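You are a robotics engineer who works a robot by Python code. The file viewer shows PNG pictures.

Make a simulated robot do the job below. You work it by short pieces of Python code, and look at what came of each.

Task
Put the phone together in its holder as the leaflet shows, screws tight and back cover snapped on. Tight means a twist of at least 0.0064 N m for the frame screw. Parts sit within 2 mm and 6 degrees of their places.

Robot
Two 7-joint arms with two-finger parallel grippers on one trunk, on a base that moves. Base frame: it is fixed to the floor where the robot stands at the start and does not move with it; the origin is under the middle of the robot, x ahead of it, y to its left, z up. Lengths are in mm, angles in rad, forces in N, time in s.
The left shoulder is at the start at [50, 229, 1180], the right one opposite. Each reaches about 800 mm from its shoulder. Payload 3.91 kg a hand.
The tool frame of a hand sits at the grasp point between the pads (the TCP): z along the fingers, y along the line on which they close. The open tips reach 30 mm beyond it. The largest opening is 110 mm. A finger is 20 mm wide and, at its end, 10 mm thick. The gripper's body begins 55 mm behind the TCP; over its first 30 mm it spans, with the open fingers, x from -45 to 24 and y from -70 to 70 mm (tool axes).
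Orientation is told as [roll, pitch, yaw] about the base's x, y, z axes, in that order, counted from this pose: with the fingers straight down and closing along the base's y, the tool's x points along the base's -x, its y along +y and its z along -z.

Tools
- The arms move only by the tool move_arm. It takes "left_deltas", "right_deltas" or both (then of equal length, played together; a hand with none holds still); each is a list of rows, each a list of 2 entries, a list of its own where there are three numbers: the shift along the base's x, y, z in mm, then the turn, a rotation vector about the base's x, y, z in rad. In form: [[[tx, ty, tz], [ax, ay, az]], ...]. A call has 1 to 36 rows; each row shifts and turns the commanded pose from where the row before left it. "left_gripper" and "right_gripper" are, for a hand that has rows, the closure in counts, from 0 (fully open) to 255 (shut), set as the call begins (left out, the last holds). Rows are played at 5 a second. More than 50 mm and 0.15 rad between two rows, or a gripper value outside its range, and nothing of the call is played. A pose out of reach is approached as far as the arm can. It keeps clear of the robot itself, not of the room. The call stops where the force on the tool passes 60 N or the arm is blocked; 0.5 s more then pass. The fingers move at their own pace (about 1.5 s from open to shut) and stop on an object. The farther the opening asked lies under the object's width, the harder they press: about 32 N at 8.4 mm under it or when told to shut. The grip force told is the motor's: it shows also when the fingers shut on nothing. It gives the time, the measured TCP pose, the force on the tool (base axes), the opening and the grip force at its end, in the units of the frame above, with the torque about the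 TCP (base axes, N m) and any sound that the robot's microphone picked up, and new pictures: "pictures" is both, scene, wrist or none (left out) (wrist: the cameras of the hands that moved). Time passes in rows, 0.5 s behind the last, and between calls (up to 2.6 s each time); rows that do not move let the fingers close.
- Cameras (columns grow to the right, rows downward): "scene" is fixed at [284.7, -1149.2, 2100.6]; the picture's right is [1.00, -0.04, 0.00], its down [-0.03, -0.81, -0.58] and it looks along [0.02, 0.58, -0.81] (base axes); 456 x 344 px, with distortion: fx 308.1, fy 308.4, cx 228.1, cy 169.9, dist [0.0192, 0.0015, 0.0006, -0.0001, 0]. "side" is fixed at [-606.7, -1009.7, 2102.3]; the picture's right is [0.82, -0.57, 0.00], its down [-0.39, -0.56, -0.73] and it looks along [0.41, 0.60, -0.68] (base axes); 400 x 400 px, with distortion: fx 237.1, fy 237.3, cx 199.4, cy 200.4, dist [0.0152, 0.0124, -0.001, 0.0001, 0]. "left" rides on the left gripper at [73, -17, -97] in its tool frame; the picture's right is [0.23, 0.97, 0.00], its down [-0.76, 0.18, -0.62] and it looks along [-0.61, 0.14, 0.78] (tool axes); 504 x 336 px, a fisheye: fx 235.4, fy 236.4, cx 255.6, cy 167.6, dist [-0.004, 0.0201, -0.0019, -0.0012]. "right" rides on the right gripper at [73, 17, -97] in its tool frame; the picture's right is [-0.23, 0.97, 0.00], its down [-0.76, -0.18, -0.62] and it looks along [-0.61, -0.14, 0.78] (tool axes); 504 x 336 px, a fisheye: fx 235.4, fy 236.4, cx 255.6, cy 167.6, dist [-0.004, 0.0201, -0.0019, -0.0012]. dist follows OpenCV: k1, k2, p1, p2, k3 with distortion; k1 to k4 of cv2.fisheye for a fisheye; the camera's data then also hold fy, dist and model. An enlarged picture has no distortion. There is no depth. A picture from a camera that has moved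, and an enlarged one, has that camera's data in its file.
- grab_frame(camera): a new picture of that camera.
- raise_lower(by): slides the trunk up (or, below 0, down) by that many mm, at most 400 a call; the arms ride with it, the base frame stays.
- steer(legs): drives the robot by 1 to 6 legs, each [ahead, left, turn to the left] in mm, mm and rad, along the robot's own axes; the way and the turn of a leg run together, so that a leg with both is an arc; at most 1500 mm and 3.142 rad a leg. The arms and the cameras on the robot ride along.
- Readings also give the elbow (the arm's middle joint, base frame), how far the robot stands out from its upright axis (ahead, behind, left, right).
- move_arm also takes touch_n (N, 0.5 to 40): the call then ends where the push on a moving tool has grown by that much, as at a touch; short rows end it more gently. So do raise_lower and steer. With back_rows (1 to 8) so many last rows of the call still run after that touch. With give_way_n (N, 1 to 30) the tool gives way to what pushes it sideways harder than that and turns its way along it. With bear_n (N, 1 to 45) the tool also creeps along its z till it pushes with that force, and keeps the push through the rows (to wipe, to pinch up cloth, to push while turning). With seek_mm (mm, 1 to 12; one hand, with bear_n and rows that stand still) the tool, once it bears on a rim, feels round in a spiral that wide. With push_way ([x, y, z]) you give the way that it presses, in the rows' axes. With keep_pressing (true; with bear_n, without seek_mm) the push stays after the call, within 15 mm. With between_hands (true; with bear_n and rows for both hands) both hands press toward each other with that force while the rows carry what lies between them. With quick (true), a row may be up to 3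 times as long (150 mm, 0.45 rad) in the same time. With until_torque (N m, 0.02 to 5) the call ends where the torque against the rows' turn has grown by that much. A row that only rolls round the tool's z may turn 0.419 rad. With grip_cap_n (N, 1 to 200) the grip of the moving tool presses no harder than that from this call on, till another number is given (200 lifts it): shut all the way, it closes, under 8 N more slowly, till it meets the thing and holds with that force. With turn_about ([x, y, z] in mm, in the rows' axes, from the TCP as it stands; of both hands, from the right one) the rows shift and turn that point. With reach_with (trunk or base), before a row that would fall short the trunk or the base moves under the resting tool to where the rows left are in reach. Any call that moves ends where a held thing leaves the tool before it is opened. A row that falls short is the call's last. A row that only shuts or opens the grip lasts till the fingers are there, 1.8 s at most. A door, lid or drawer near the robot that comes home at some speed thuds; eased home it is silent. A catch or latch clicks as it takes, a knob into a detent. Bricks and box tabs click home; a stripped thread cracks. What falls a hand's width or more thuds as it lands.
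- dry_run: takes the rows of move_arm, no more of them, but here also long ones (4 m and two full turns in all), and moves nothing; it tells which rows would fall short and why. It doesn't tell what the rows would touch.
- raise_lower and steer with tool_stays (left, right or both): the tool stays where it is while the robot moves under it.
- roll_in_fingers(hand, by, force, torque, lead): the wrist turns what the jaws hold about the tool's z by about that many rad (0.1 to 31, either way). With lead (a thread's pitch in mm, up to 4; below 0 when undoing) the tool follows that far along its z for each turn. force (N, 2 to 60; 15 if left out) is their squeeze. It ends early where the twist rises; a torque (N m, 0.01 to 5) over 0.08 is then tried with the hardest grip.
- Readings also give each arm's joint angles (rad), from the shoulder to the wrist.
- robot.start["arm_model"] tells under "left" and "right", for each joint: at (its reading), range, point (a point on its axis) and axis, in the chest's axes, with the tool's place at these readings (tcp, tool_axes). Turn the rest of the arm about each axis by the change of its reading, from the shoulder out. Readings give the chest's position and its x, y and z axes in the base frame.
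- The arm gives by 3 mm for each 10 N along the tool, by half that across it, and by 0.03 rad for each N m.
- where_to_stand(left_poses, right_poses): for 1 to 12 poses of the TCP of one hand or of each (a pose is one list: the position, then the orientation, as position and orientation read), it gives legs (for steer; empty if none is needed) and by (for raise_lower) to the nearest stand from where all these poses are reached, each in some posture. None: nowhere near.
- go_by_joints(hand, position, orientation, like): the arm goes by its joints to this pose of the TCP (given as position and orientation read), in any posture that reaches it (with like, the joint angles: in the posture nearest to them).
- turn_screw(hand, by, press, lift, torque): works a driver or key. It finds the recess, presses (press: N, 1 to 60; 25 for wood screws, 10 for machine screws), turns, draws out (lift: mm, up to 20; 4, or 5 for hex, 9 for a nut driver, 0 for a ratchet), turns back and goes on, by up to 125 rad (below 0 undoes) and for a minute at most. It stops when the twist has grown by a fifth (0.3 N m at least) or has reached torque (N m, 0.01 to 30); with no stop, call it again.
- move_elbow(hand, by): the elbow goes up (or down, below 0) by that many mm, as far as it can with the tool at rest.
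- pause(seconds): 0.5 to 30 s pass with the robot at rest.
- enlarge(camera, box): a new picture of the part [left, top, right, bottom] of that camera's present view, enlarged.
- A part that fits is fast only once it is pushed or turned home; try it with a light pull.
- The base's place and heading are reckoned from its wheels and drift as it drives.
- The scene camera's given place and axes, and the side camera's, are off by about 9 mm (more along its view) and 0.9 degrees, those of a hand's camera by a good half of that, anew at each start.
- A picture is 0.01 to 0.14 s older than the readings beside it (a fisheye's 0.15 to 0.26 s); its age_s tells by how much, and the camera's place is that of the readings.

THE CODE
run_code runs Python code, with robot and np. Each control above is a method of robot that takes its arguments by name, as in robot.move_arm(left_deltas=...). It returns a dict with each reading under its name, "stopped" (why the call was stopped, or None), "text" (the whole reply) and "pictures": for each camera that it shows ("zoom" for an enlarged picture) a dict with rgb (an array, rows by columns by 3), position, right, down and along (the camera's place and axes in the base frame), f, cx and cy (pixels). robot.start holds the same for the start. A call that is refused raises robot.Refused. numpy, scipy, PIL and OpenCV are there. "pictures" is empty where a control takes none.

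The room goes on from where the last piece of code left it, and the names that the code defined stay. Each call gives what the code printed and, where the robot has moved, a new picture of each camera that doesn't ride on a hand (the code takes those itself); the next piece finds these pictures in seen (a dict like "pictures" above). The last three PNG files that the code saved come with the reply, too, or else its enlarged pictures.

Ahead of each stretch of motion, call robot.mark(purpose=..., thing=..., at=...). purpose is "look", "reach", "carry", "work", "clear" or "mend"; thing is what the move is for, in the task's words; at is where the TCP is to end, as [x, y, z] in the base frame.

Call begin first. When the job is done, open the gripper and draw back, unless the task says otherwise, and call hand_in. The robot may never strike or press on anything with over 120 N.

Request:
begin()

```text
The code runs in /workdir/runs/start0.
time_s: 0.0
left_position: [409.8, -72.7, 1097.7]
left_orientation: [0.0, 0.0, 0.001]
left_force: [1.2, 0.2, 0.5]
left_moment: [0.01, -0.01, -0.03]
left_gripper_width: 110.0
left_grip_force: 0.0
left_joint angles: [1.766, 0.035, -1.457, 1.457, -1.388, 1.709, -1.695]
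left_elbow: [354.6, 222.5, 1246.8]
right_position: [320.2, -357.7, 1086.2]
right_orientation: [-0.001, 0.001, 0.0]
right_force: [0.4, 0.5, -0.1]
right_moment: [0.02, 0.03, 0.03]
right_gripper_width: 110.0
right_grip_force: 0.0
right_joint angles: [-0.157, 1.751, 0.417, 2.192, -1.276, 1.672, -2.454]
right_elbow: [75.4, -532.3, 1238.9]
trunk travel left (down, up): [-400.0, 103.0]
robot x, y, heading: [-2.5, -0.8, 0.002]
stands out: [455.0, 295.0, 295.0, 601.0]
chest position: [-0.3, 1.3, 1179.8]
chest axes: [[1.0, 0.0, 0.0], [0.0, 1.0, 0.0], [0.0, 0.0, 1.0]]
at 0 s; pictures: scene, side
```

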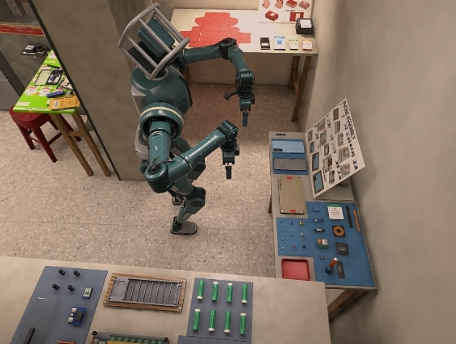

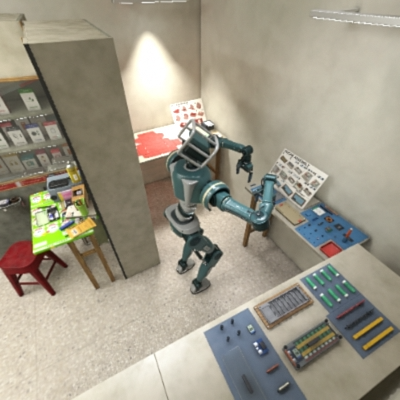

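```python
import pprint
print({k:(v if k not in('pictures',) else list(v)) for k,v in robot.start.items() if k!='text'})
from PIL import Image
def save(p,name,scale=1):
    im=Image.fromarray(np.asarray(p['rgb']).astype(np.uint8))
    if scale!=1: im=im.resize((int(im.width*scale),int(im.height*scale)),Image.LANCZOS)
    im.save(name)
r=robot.enlarge(camera='scene',box=[260,90,400,300]); z=r['pictures']['zoom']; print(r['text'],z['rgb'].shape); save(z,'a.png')
r=robot.grab_frame(camera='left'); print(r['text']); save(r['pictures']['left'],'l.png',2)
r=robot.grab_frame(camera='right'); print(r['text']); save(r['pictures']['right'],'r.png',2)
print({k:v for k,v in r['pictures']['right'].items() if k!='rgb'})
```

```text
{'stopped': None, 'time_s': 0.0, 'left_position': [409.8, -72.7, 1097.7], 'left_orientation': [0.0, 0.0, 0.001], 'left_force': [1.2, 0.2, 0.5], 'left_moment': [0.01, -0.01, -0.03], 'left_gripper_width': 110.0, 'left_grip_force': 0.0, 'left_joint angles': [1.766, 0.035, -1.457, 1.457, -1.388, 1.709, -1.695], 'left_elbow': [354.6, 222.5, 1246.8], 'right_position': [320.2, -357.7, 1086.2], 'right_orientation': [-0.001, 0.001, 0.0], 'right_force': [0.4, 0.5, -0.1], 'right_moment': [0.02, 0.03, 0.03], 'right_gripper_width': 110.0, 'right_grip_force': 0.0, 'right_joint angles': [-0.157, 1.751, 0.417, 2.192, -1.276, 1.672, -2.454], 'right_elbow': [75.4, -532.3, 1238.9], 'trunk travel left (down, up)': [-400.0, 103.0], 'robot x, y, heading': [-2.5, -0.8, 0.002], 'stands out': [455.0, 295.0, 295.0, 601.0], 'chest position': [-0.3, 1.3, 1179.8], 'chest axes': [[1.0, 0.0, 0.0], [0.0, 1.0, 0.0], [0.0, 0.0, 1.0]], 'pictures': ['scene', 'right', 'left', 'side'], 'arm_model': {'left': {'at': [1.76662, 0.03421, -1.45805, 1.45718, -1.38806, 1.70955, -1.69384], 'range': [[-1.15192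, 2.96706], [-0.40143, 2.56563], [-2.56563, 2.56563], [0.03491, 2.51327], [-2.86234, 2.86234], [-2.00713, 2.00713], [-3.00197, 3.00197]], 'point': [[50.0, 164.6, 0.0], [50.0, 229.0, 0.0], [141.2, 232.2, 18.1], [354.1, 219.7, 62.6], [385.3, 128.3, 79.5], [410.3, -72.2, 107.7], [410.3, -72.2, 52.7]], 'axis': [[0.0, -1.0, 0.0], [-0.1947, 0.0, 0.9809], [-0.9803, -0.0342, -0.1945], [0.1972, -0.1125, -0.9739], [-0.1224, 0.9828, -0.1383], [0.9923, 0.1236, 0.0], [0.0, 0.0, 1.0]], 'slides': [False, False, False, False, False, False, False], 'tcp': [410.3, -72.2, -82.3], 'tool_axes': [[-1.0, -0.0009, 0.0], [-0.0009, 1.0, 0.0], [0.0, 0.0, -1.0]]}, 'right': {'at': [-0.15778, 1.75126, 0.41713, 2.19178, -1.27566, 1.6715, -2.45376], 'range': [[-1.15192, 2.96706], [-0.40143, 2.56563], [-2.56563, 2.56563], [0.03491, 2.51327], [-2.86234, 2.86234], [-2.00713, 2.00713], [-3.00197, 3.00197]], 'point': [[50.0, -164.6, 0.0], [50.0, -229.0, 0.0], [52.6, -320.5, 16.5], [78.0, -532.5, 59.9], [163.6, -487.0, 75.4], [320.4, -358.2, 95.8], [320.4, -358.2, 40.8]], 'axis': [[0.0, -1.0, 0.0], [-0.9876, 0.0, 0.1571], [0.0282, -0.9838, 0.1772], [-0.2588, 0.1641, 0.9519], [0.7689, 0.6315, 0.1002], [-0.6347, 0.7728, -0.0001], [-0.0002, -0.0004, -1.0]], 'slides': [False, False, False, False, False, False, False], 'tcp': [320.4, -358.3, -94.2], 'tool_axes': [[-1.0, 0.0003, 0.0002], [0.0003, 1.0, -0.0004], [-0.0002, -0.0004, -1.0]]}}}
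1.66 times; it has an f, cx and cy of its own (347, 456, 3)
taken
taken
{'position': array([ 246.3, -341.4, 1182.4]), 'right': array([ 2.291e-01,  9.734e-01, -9.000e-04]), 'down': array([ 0.762 , -0.1788,  0.6225]), 'along': array([ 0.6058, -0.1433, -0.7827]), 'f': 235.4, 'cx': 255.6, 'cy': 167.6, 'fy': 236.4, 'dist': array([-0.004 ,  0.0201, -0.0019, -0.0012]), 'model': 'fisheye', 'age_s': 0.234}
at 0 s; pictures: a.png, l.png, r.png
```

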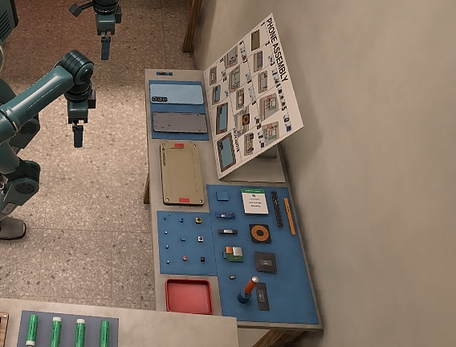

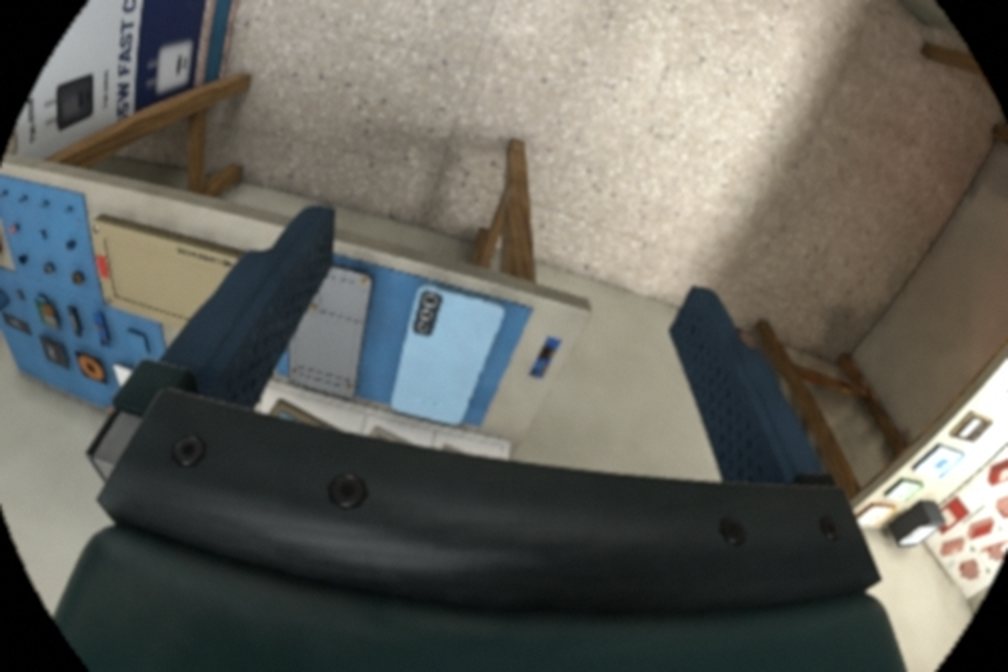

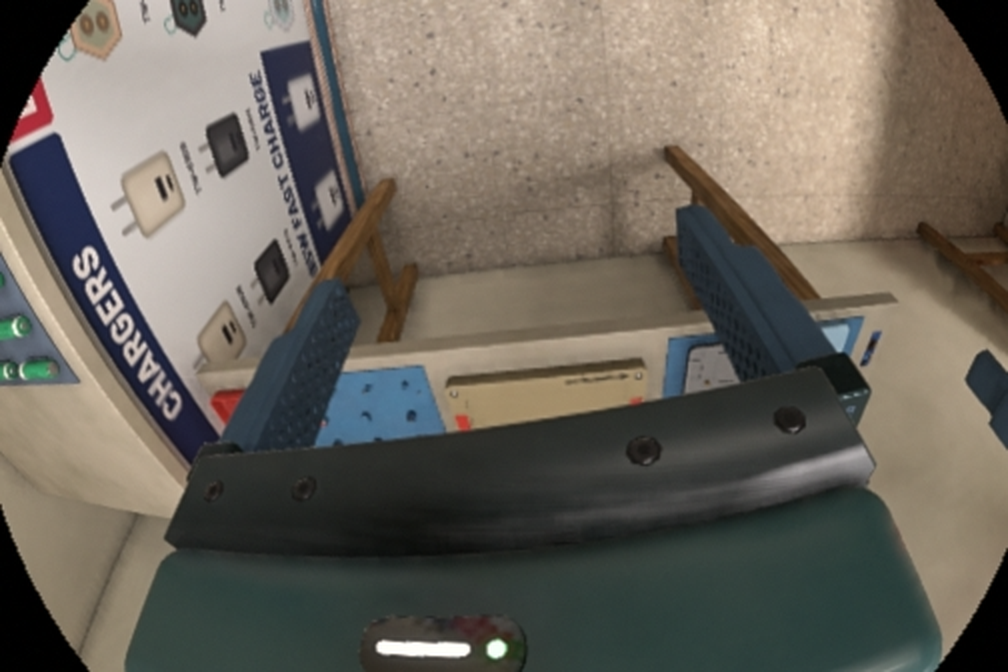

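```python
def zoom(cam,box,name=None,scale=2):
    r=robot.enlarge(camera=cam,box=box); z=r['pictures']['zoom']
    if name: save(z,name,scale)
    return z
z=zoom('scene',[300,95,376,200],'a.png',3); print(z['rgb'].shape)
z=zoom('side',[262,145,332,215],'b.png',3); print(z['rgb'].shape)
z=zoom('scene',[270,195,380,295],'c.png',3); print(z['rgb'].shape)
```

```text
(347, 456, 3)
(400, 400, 3)
(347, 456, 3)
at 0 s; pictures: a.png, b.png, c.png
```

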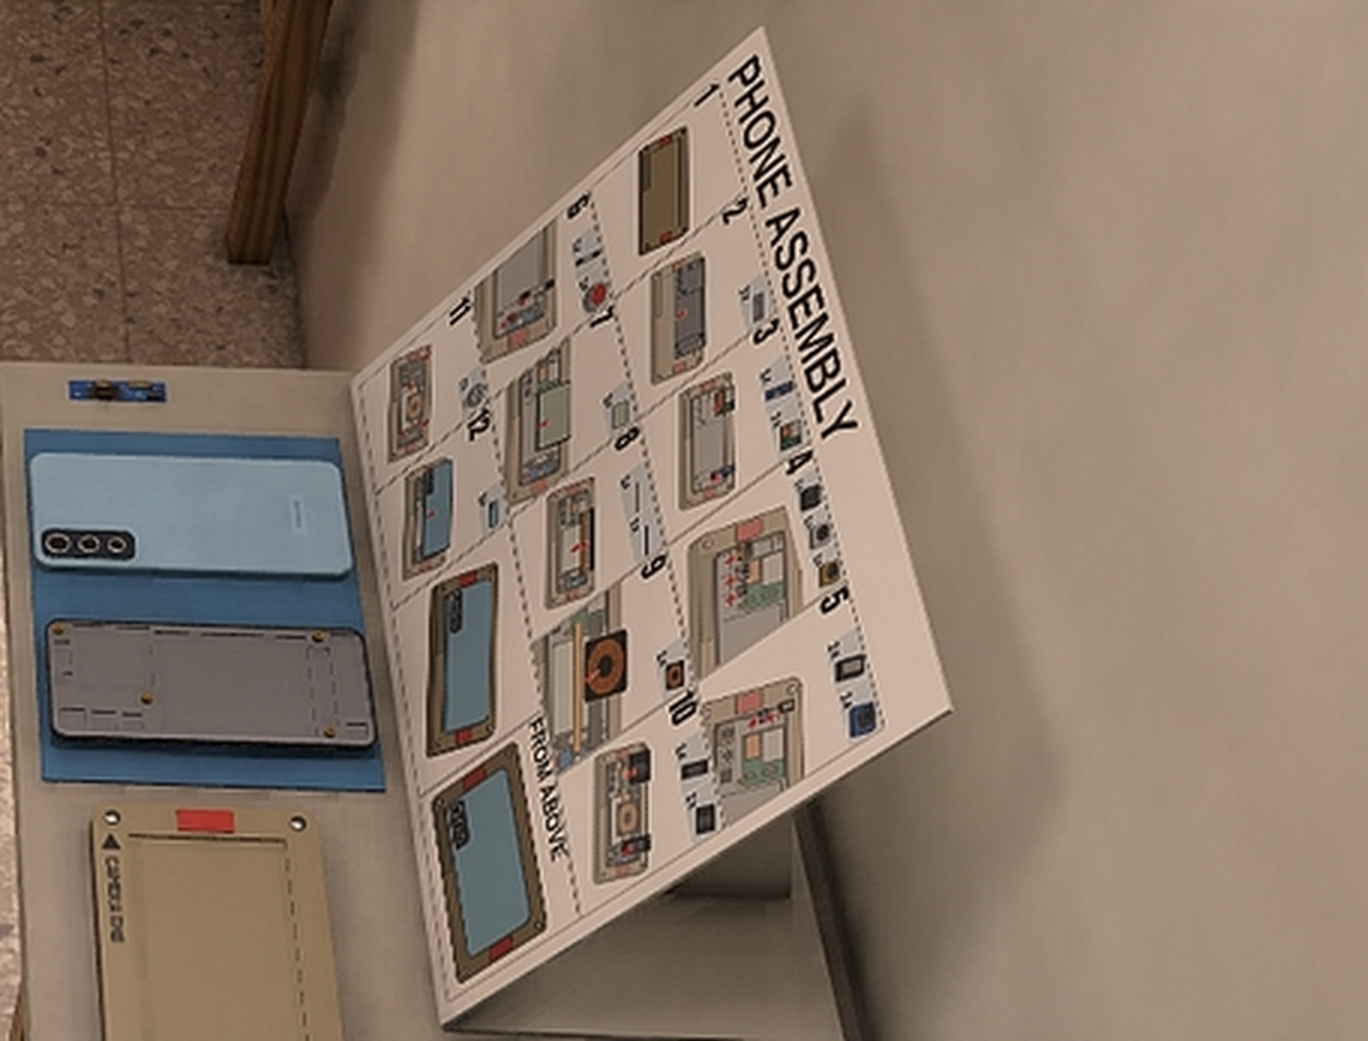

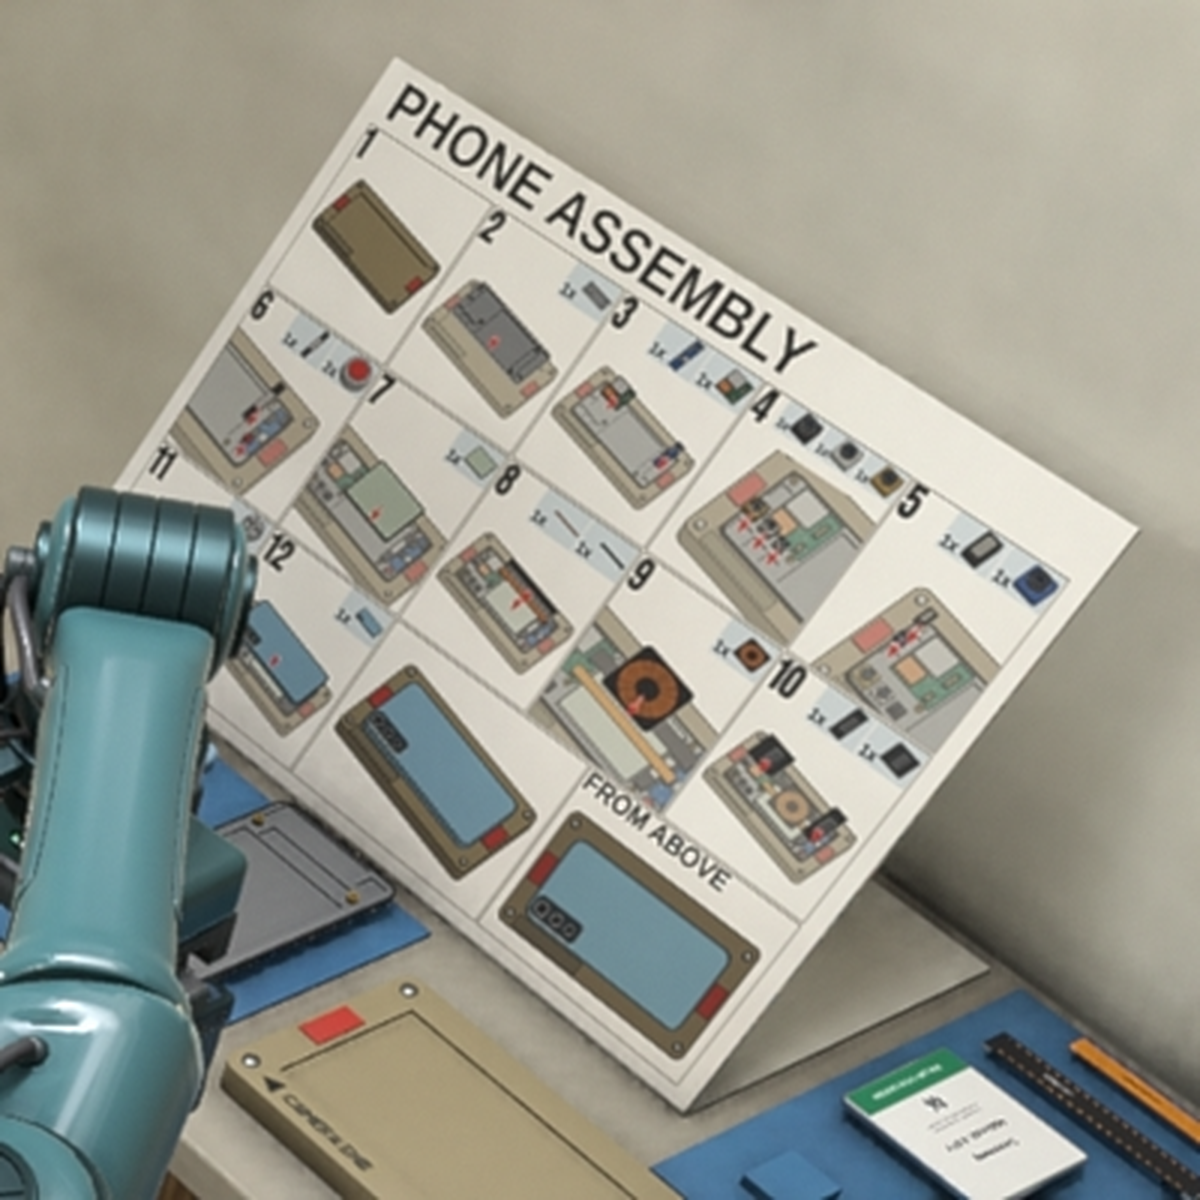

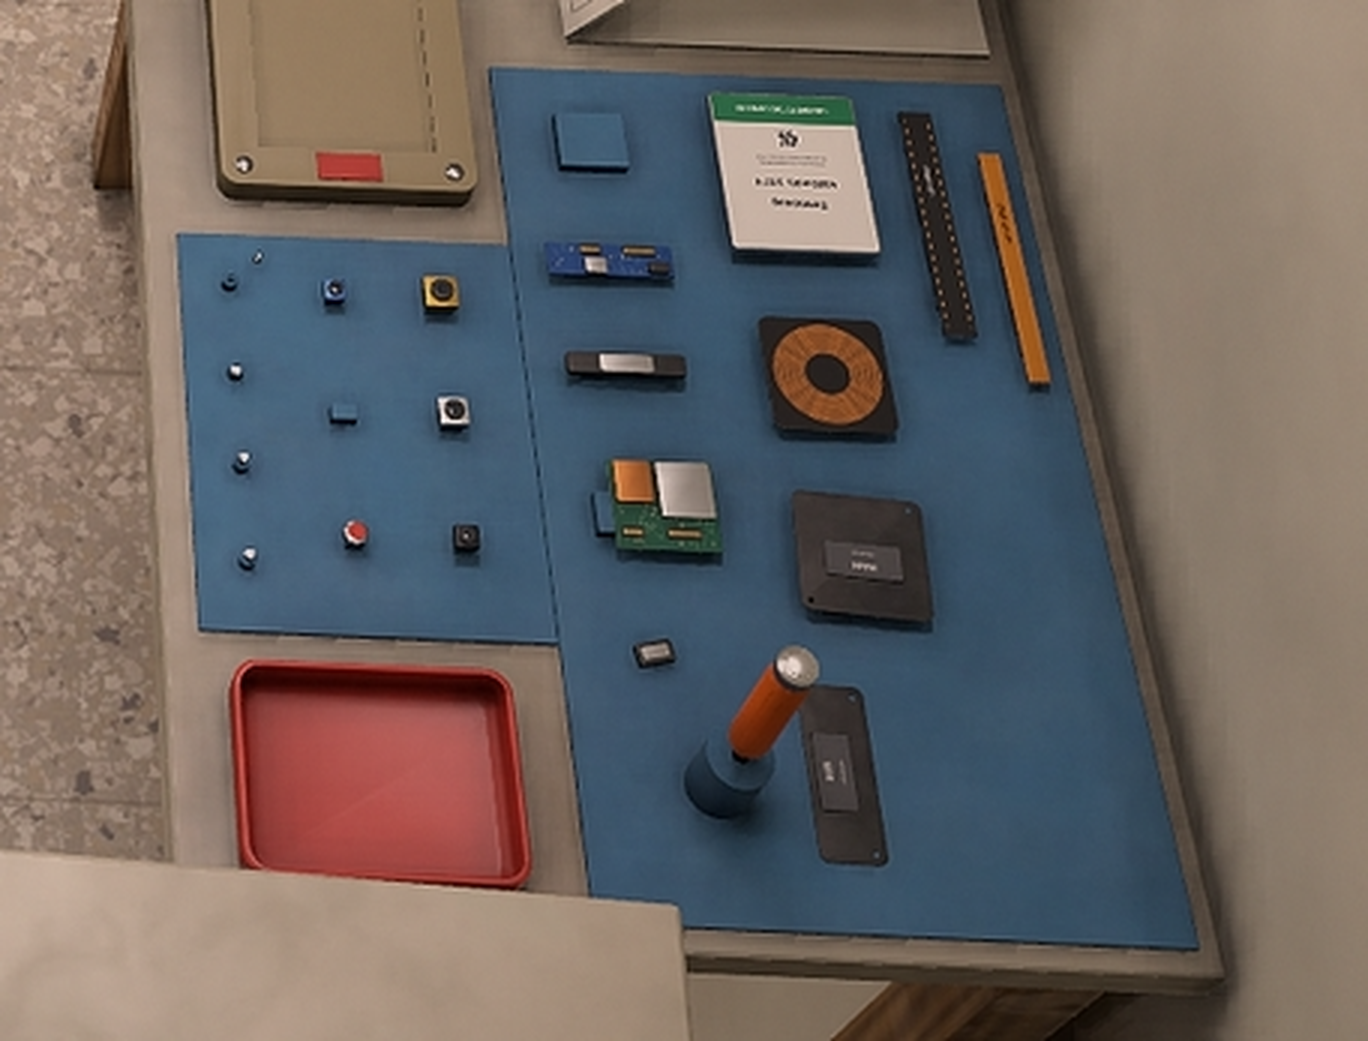

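```python
import cv2
def cam_ray(p,u,v):
    # pinhole (zoom) picture
    d=np.array(p['along'])+np.array(p['right'])*(u-p['cx'])/p['f']+np.array(p['down'])*(v-p['cy'])/p.get('fy',p['f'])
    return d/np.linalg.norm(d)
def cam_proj(p,X):
    X=np.asarray(X,float)-np.array(p['position'])
    a=X@np.array(p['along']); x=X@np.array(p['right'])/a; y=X@np.array(p['down'])/a
    if p.get('model')=='fisheye':
        r=np.hypot(X@np.array(p['right']),X@np.array(p['down'])); th=np.arctan2(r,a); k=p['dist']
        td=th*(1+k[0]*th**2+k[1]*th**4+k[2]*th**6+k[3]*th**8)
        x=X@np.array(p['right'])/np.maximum(r,1e-9)*td; y=X@np.array(p['down'])/np.maximum(r,1e-9)*td
    elif p.get('dist') is not None and len(p['dist'])==5:
        k1,k2,p1,p2,k3=p['dist']; r2=x*x+y*y; c=1+k1*r2+k2*r2**2+k3*r2**3
        x,y=x*c+2*p1*x*y+p2*(r2+2*x*x), y*c+p1*(r2+2*y*y)+2*p2*x*y
    return np.stack([p['cx']+p['f']*x,p['cy']+p.get('fy',p['f'])*y],-1)
zs=[zoom('scene',b) for b in ([300,95,376,152],[300,125,376,182],[300,150,376,207])]
print({k:v for k,v in zs[0].items() if k!='rgb'})
zd=zoom('side',[265,147,331,213])
print({k:v for k,v in zd.items() if k!='rgb'})
save(zs[0],'a.png',3);save(zs[1],'b.png',3);save(zs[2],'c.png',3)
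```

```text
{'position': array([  284.7, -1149.2,  2100.6]), 'right': array([ 0.9992, -0.0391,  0.    ]), 'down': array([-0.0318, -0.8125, -0.5821]), 'along': array([ 0.0228,  0.5817, -0.8131]), 'f': 1860.7, 'cx': -433.8, 'cy': 452.8, 'age_s': 0.014}
{'position': array([ -606.7, -1009.7,  2102.3]), 'right': array([ 0.8238, -0.5668,  0.    ]), 'down': array([-0.3871, -0.5626, -0.7305]), 'along': array([ 0.4141,  0.6018, -0.683 ]), 'f': 1442.9, 'cx': -397.2, 'cy': 323.5, 'age_s': 0.044}
at 0 s; pictures: a.png, b.png, c.png
```

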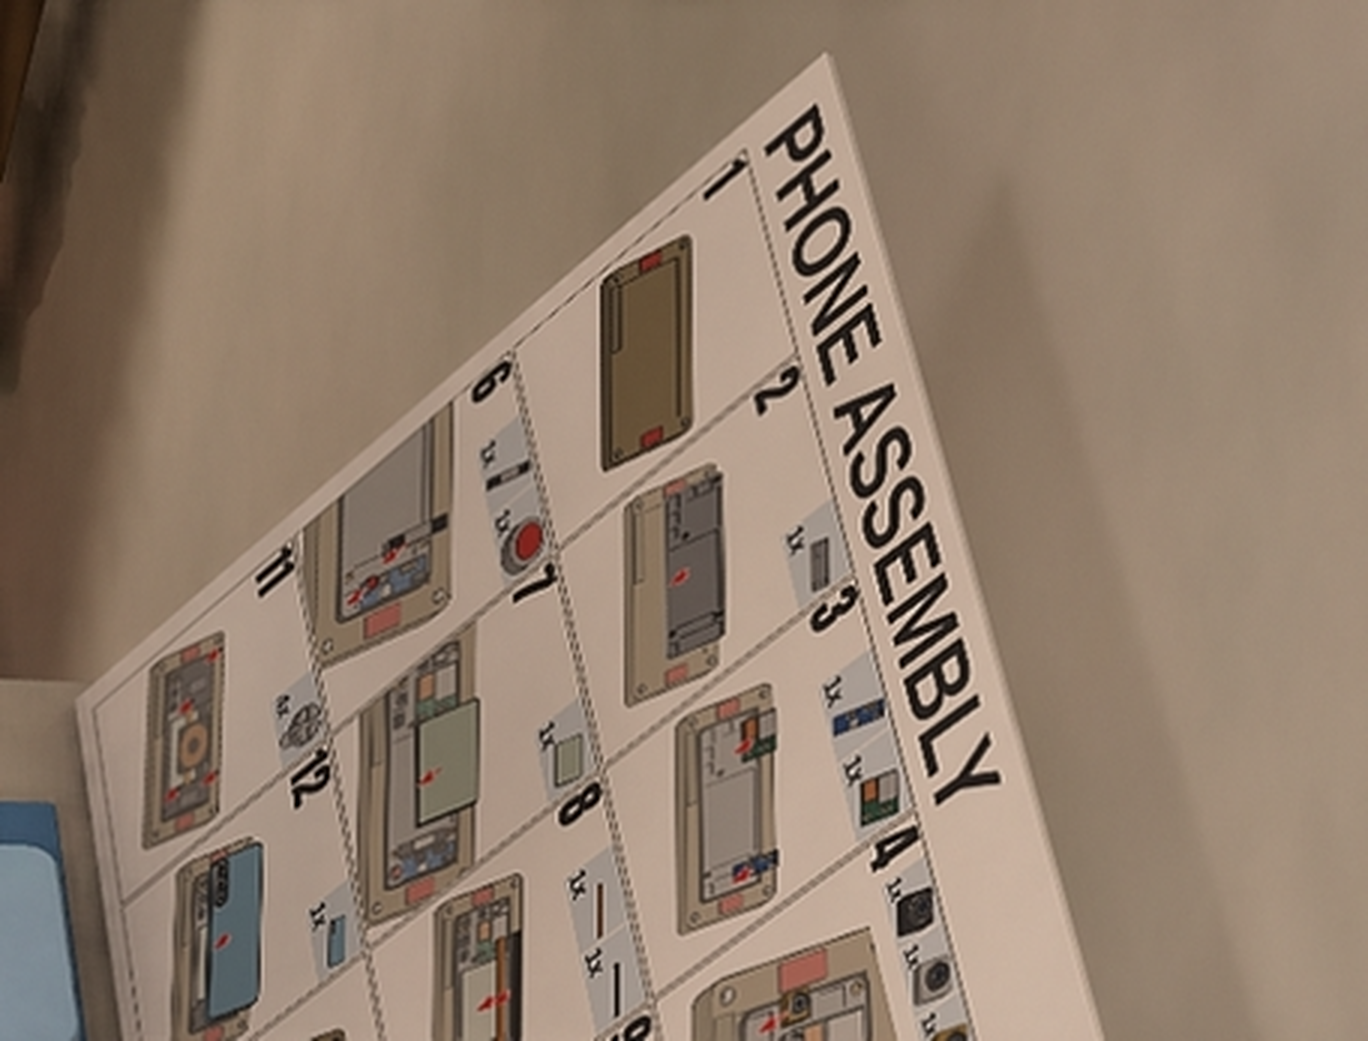

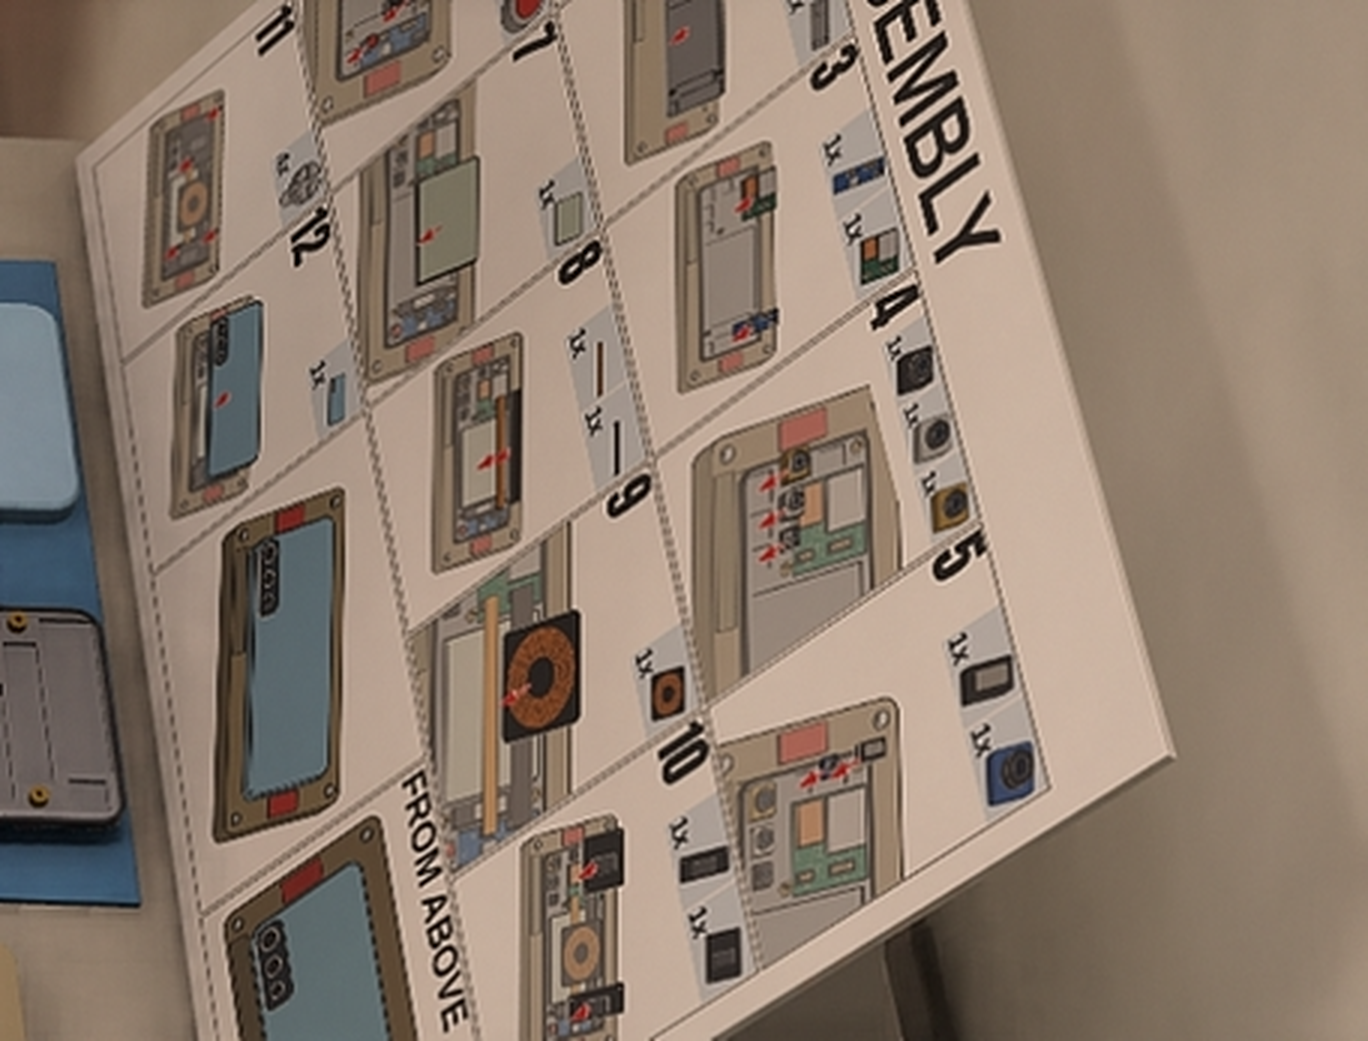

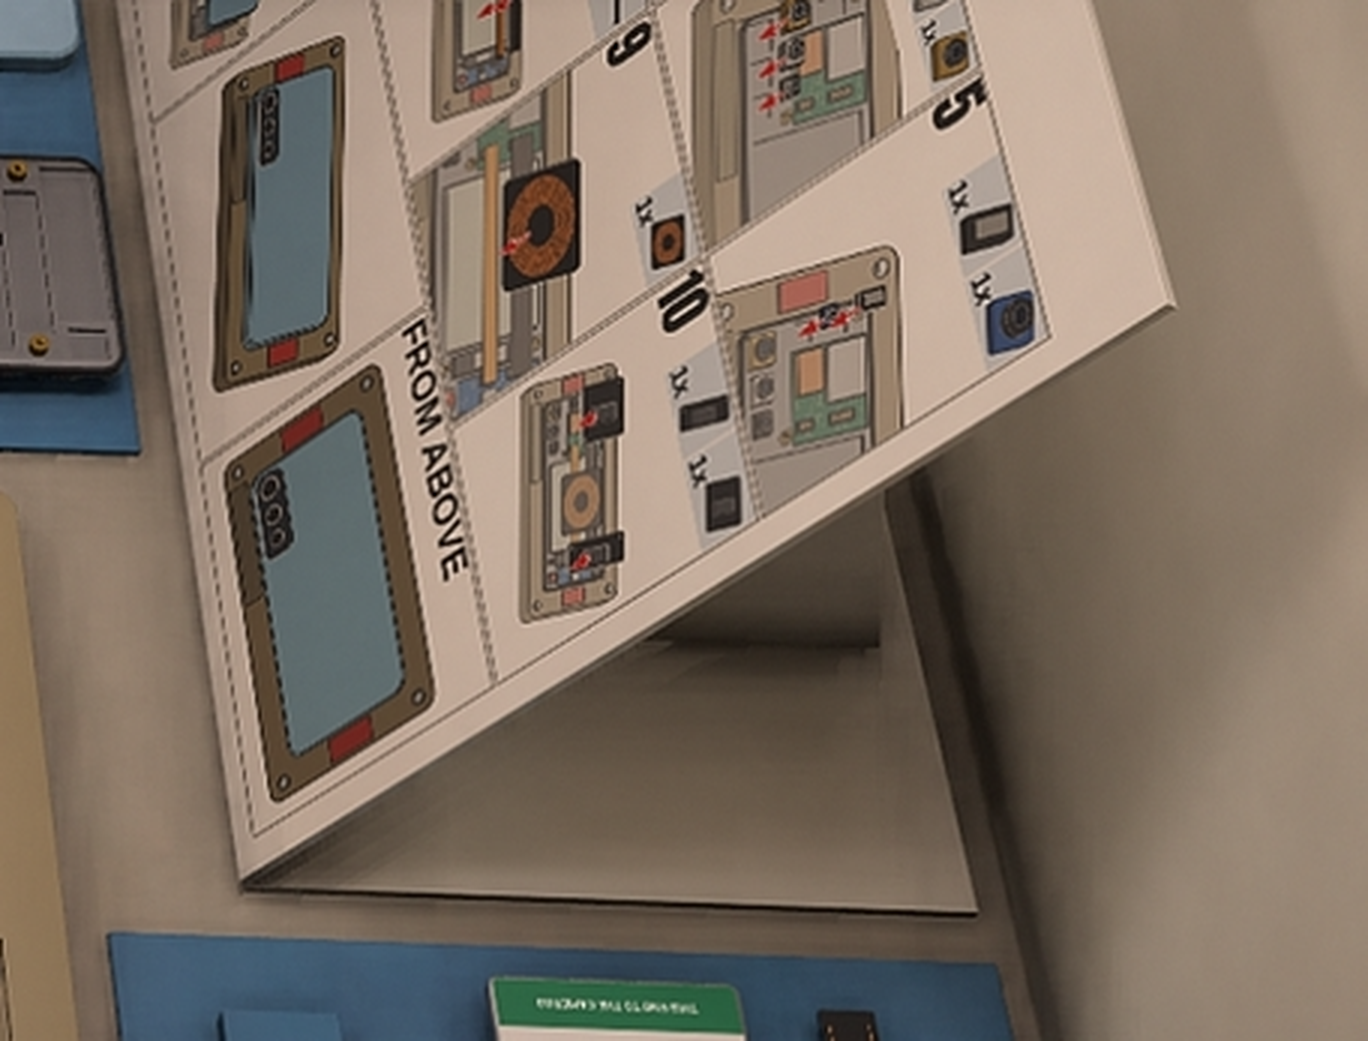

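```python
S1=zoom('scene',[258,125,334,182],'a.png',3)
S2=zoom('scene',[258,170,334,227],'b.png',3)
D1=zoom('side',[268,192,334,258],'c.png',3)
```

```text
at 0 s; pictures: a.png, b.png, c.png
```

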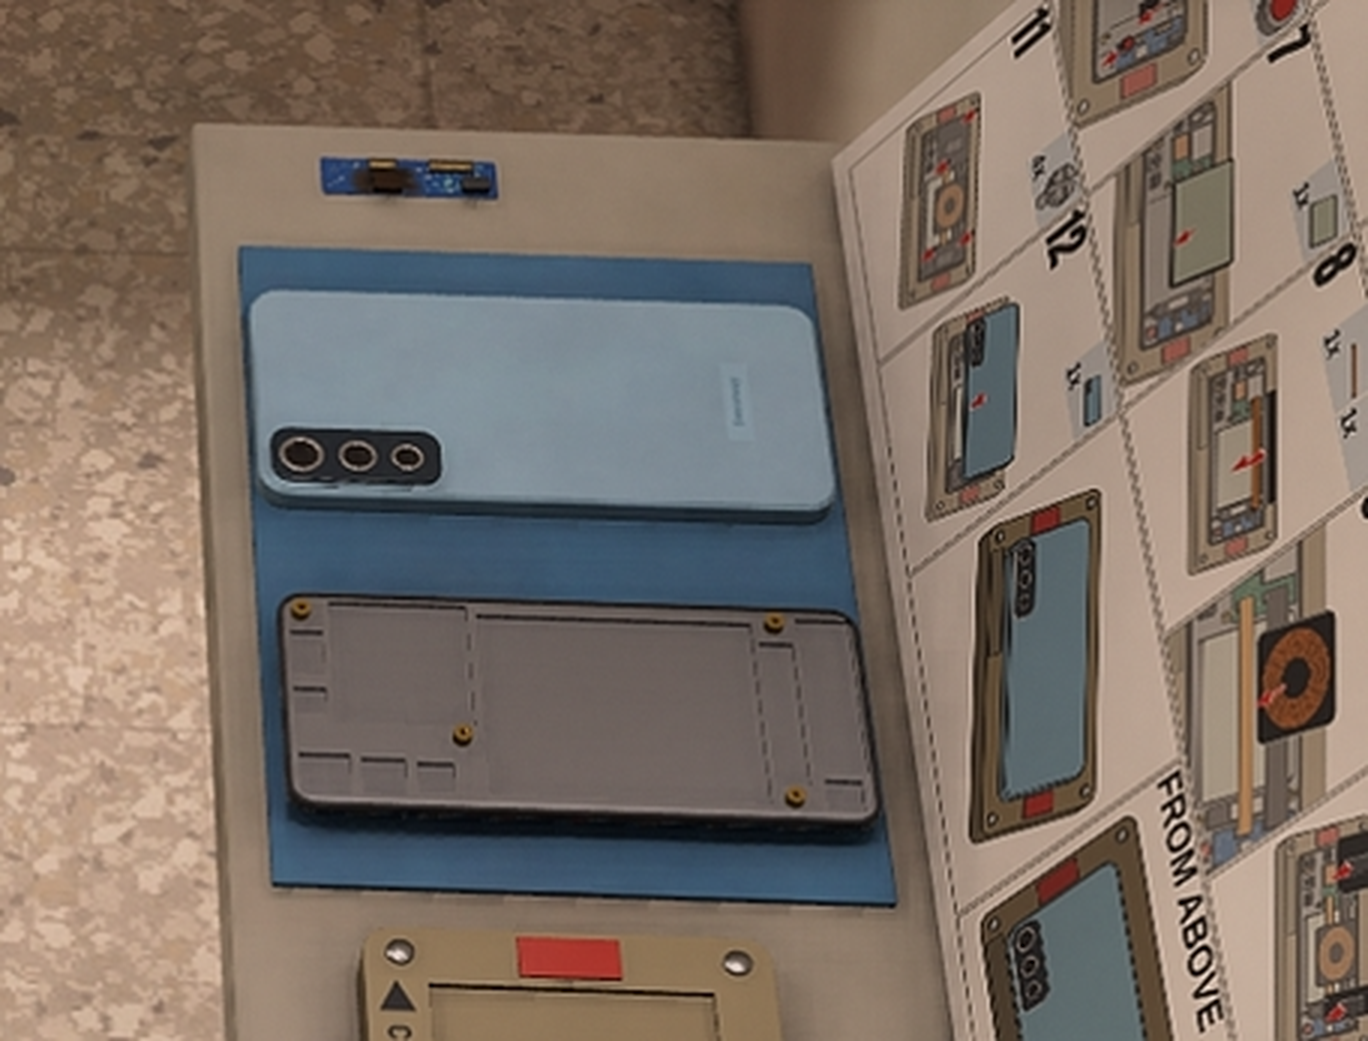

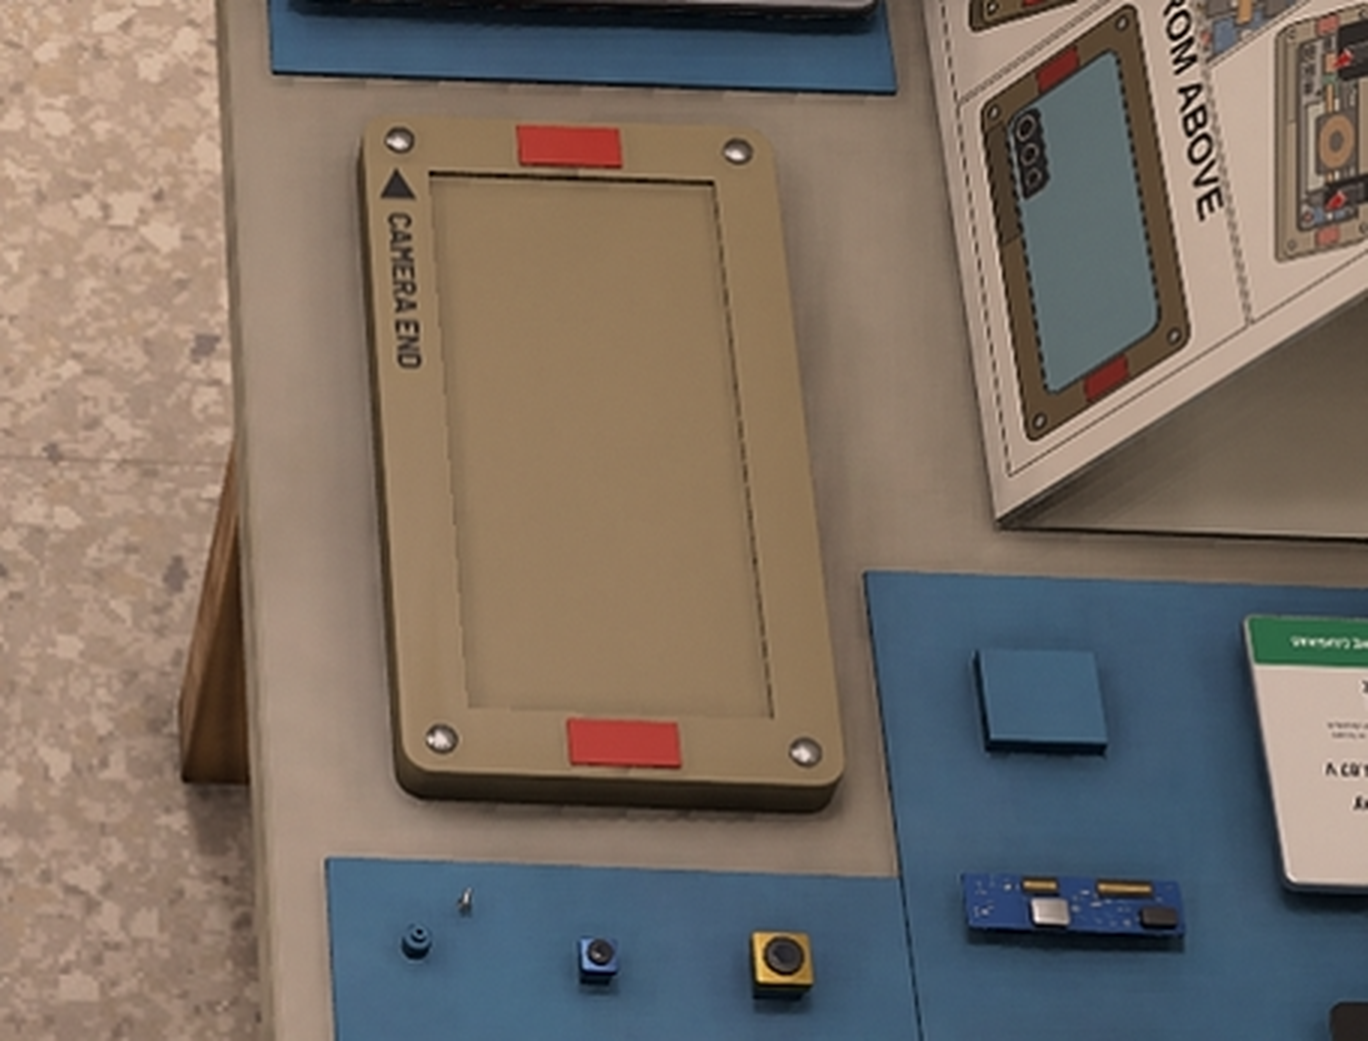

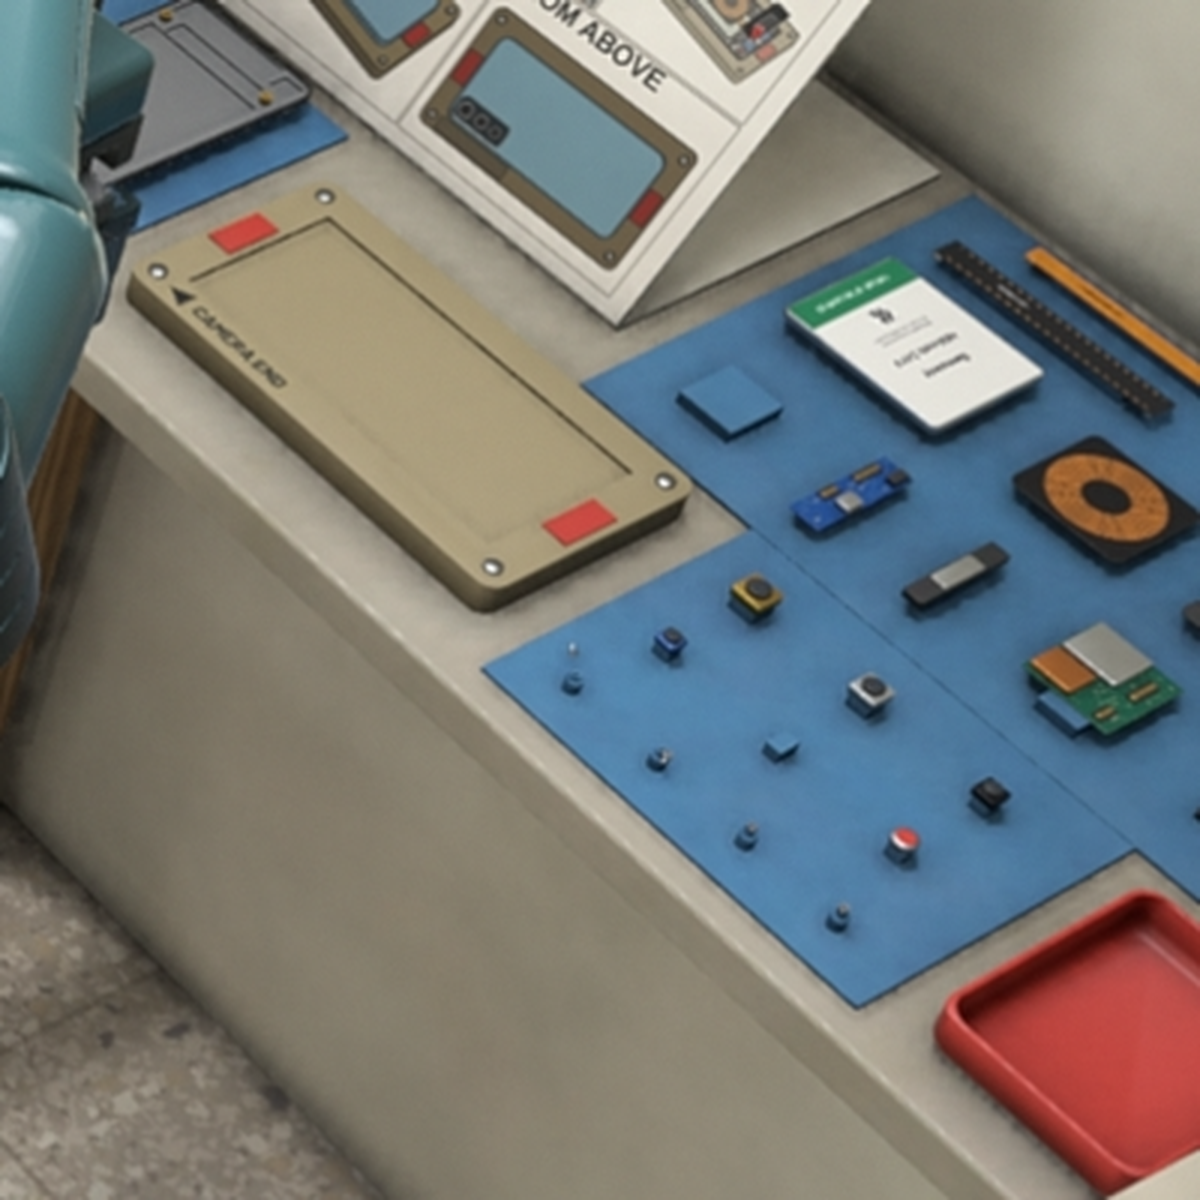

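```python
def tri(obs):
    A=np.zeros((3,3));b=np.zeros(3)
    for p,u,v in obs:
        d=cam_ray(p,u,v);o=np.array(p['position']);M=np.eye(3)-np.outer(d,d);A+=M;b+=M@o
    X=np.linalg.solve(A,b)
    res=[np.linalg.norm((np.eye(3)-np.outer(cam_ray(p,u,v),cam_ray(p,u,v)))@(X-np.array(p['position']))) for p,u,v in obs]
    return X,np.round(res,2)
def s3(u,v,s=3): return ((u+0.5)/s-0.5,(v+0.5)/s-0.5)
np.set_printoptions(precision=2,suppress=True,linewidth=150)
pairs={'h1':((399,140),(157,271)),'h2':((738,152),(324,196)),'h3':((441,739),(492,567)),'h4':((805,752),(664,482)),
'mat1':((326,858),(483,668)),'mat2':((865,573),(582,385)),'leaf':((1000,525),(619,326)),'gold':((784,955),(758,587)),'screw':((465,902),(573,649))}
for k,(a,b) in pairs.items():
    print(k,tri([(S2,*s3(*a)),(D1,*s3(*b))]))
```

```text
h1 (array([ 572.39, -306.79,  860.38]), array([8.08, 8.08]))
h2 (array([ 663.03, -315.25,  860.93]), array([7.57, 7.57]))
h3 (array([ 558.14, -488.16,  858.48]), array([7.37, 7.37]))
h4 (array([ 648.63, -496.58,  859.03]), array([6.57, 6.57]))
mat1 (array([ 527.49, -513.5 ,  844.85]), array([7.15, 7.15]))
mat2 (array([ 676.95, -439.34,  847.38]), array([6.68, 6.68]))
leaf (array([ 714.01, -427.59,  849.7 ]), array([6.87, 6.87]))
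gold (array([ 633.55, -551.5 ,  858.67]), array([6.74, 6.74]))
screw (array([ 559.89, -528.27,  848.17]), array([7.44, 7.44]))
at 0 s; pictures: none, as the robot has not moved
```

```python
S3=zoom('scene',[270,212,346,269],'a.png',3)
S4=zoom('scene',[303,195,379,252],'b.png',3)
S5=zoom('scene',[303,238,379,295],'c.png',3)
```

```text
at 0 s; pictures: a.png, b.png, c.png
```

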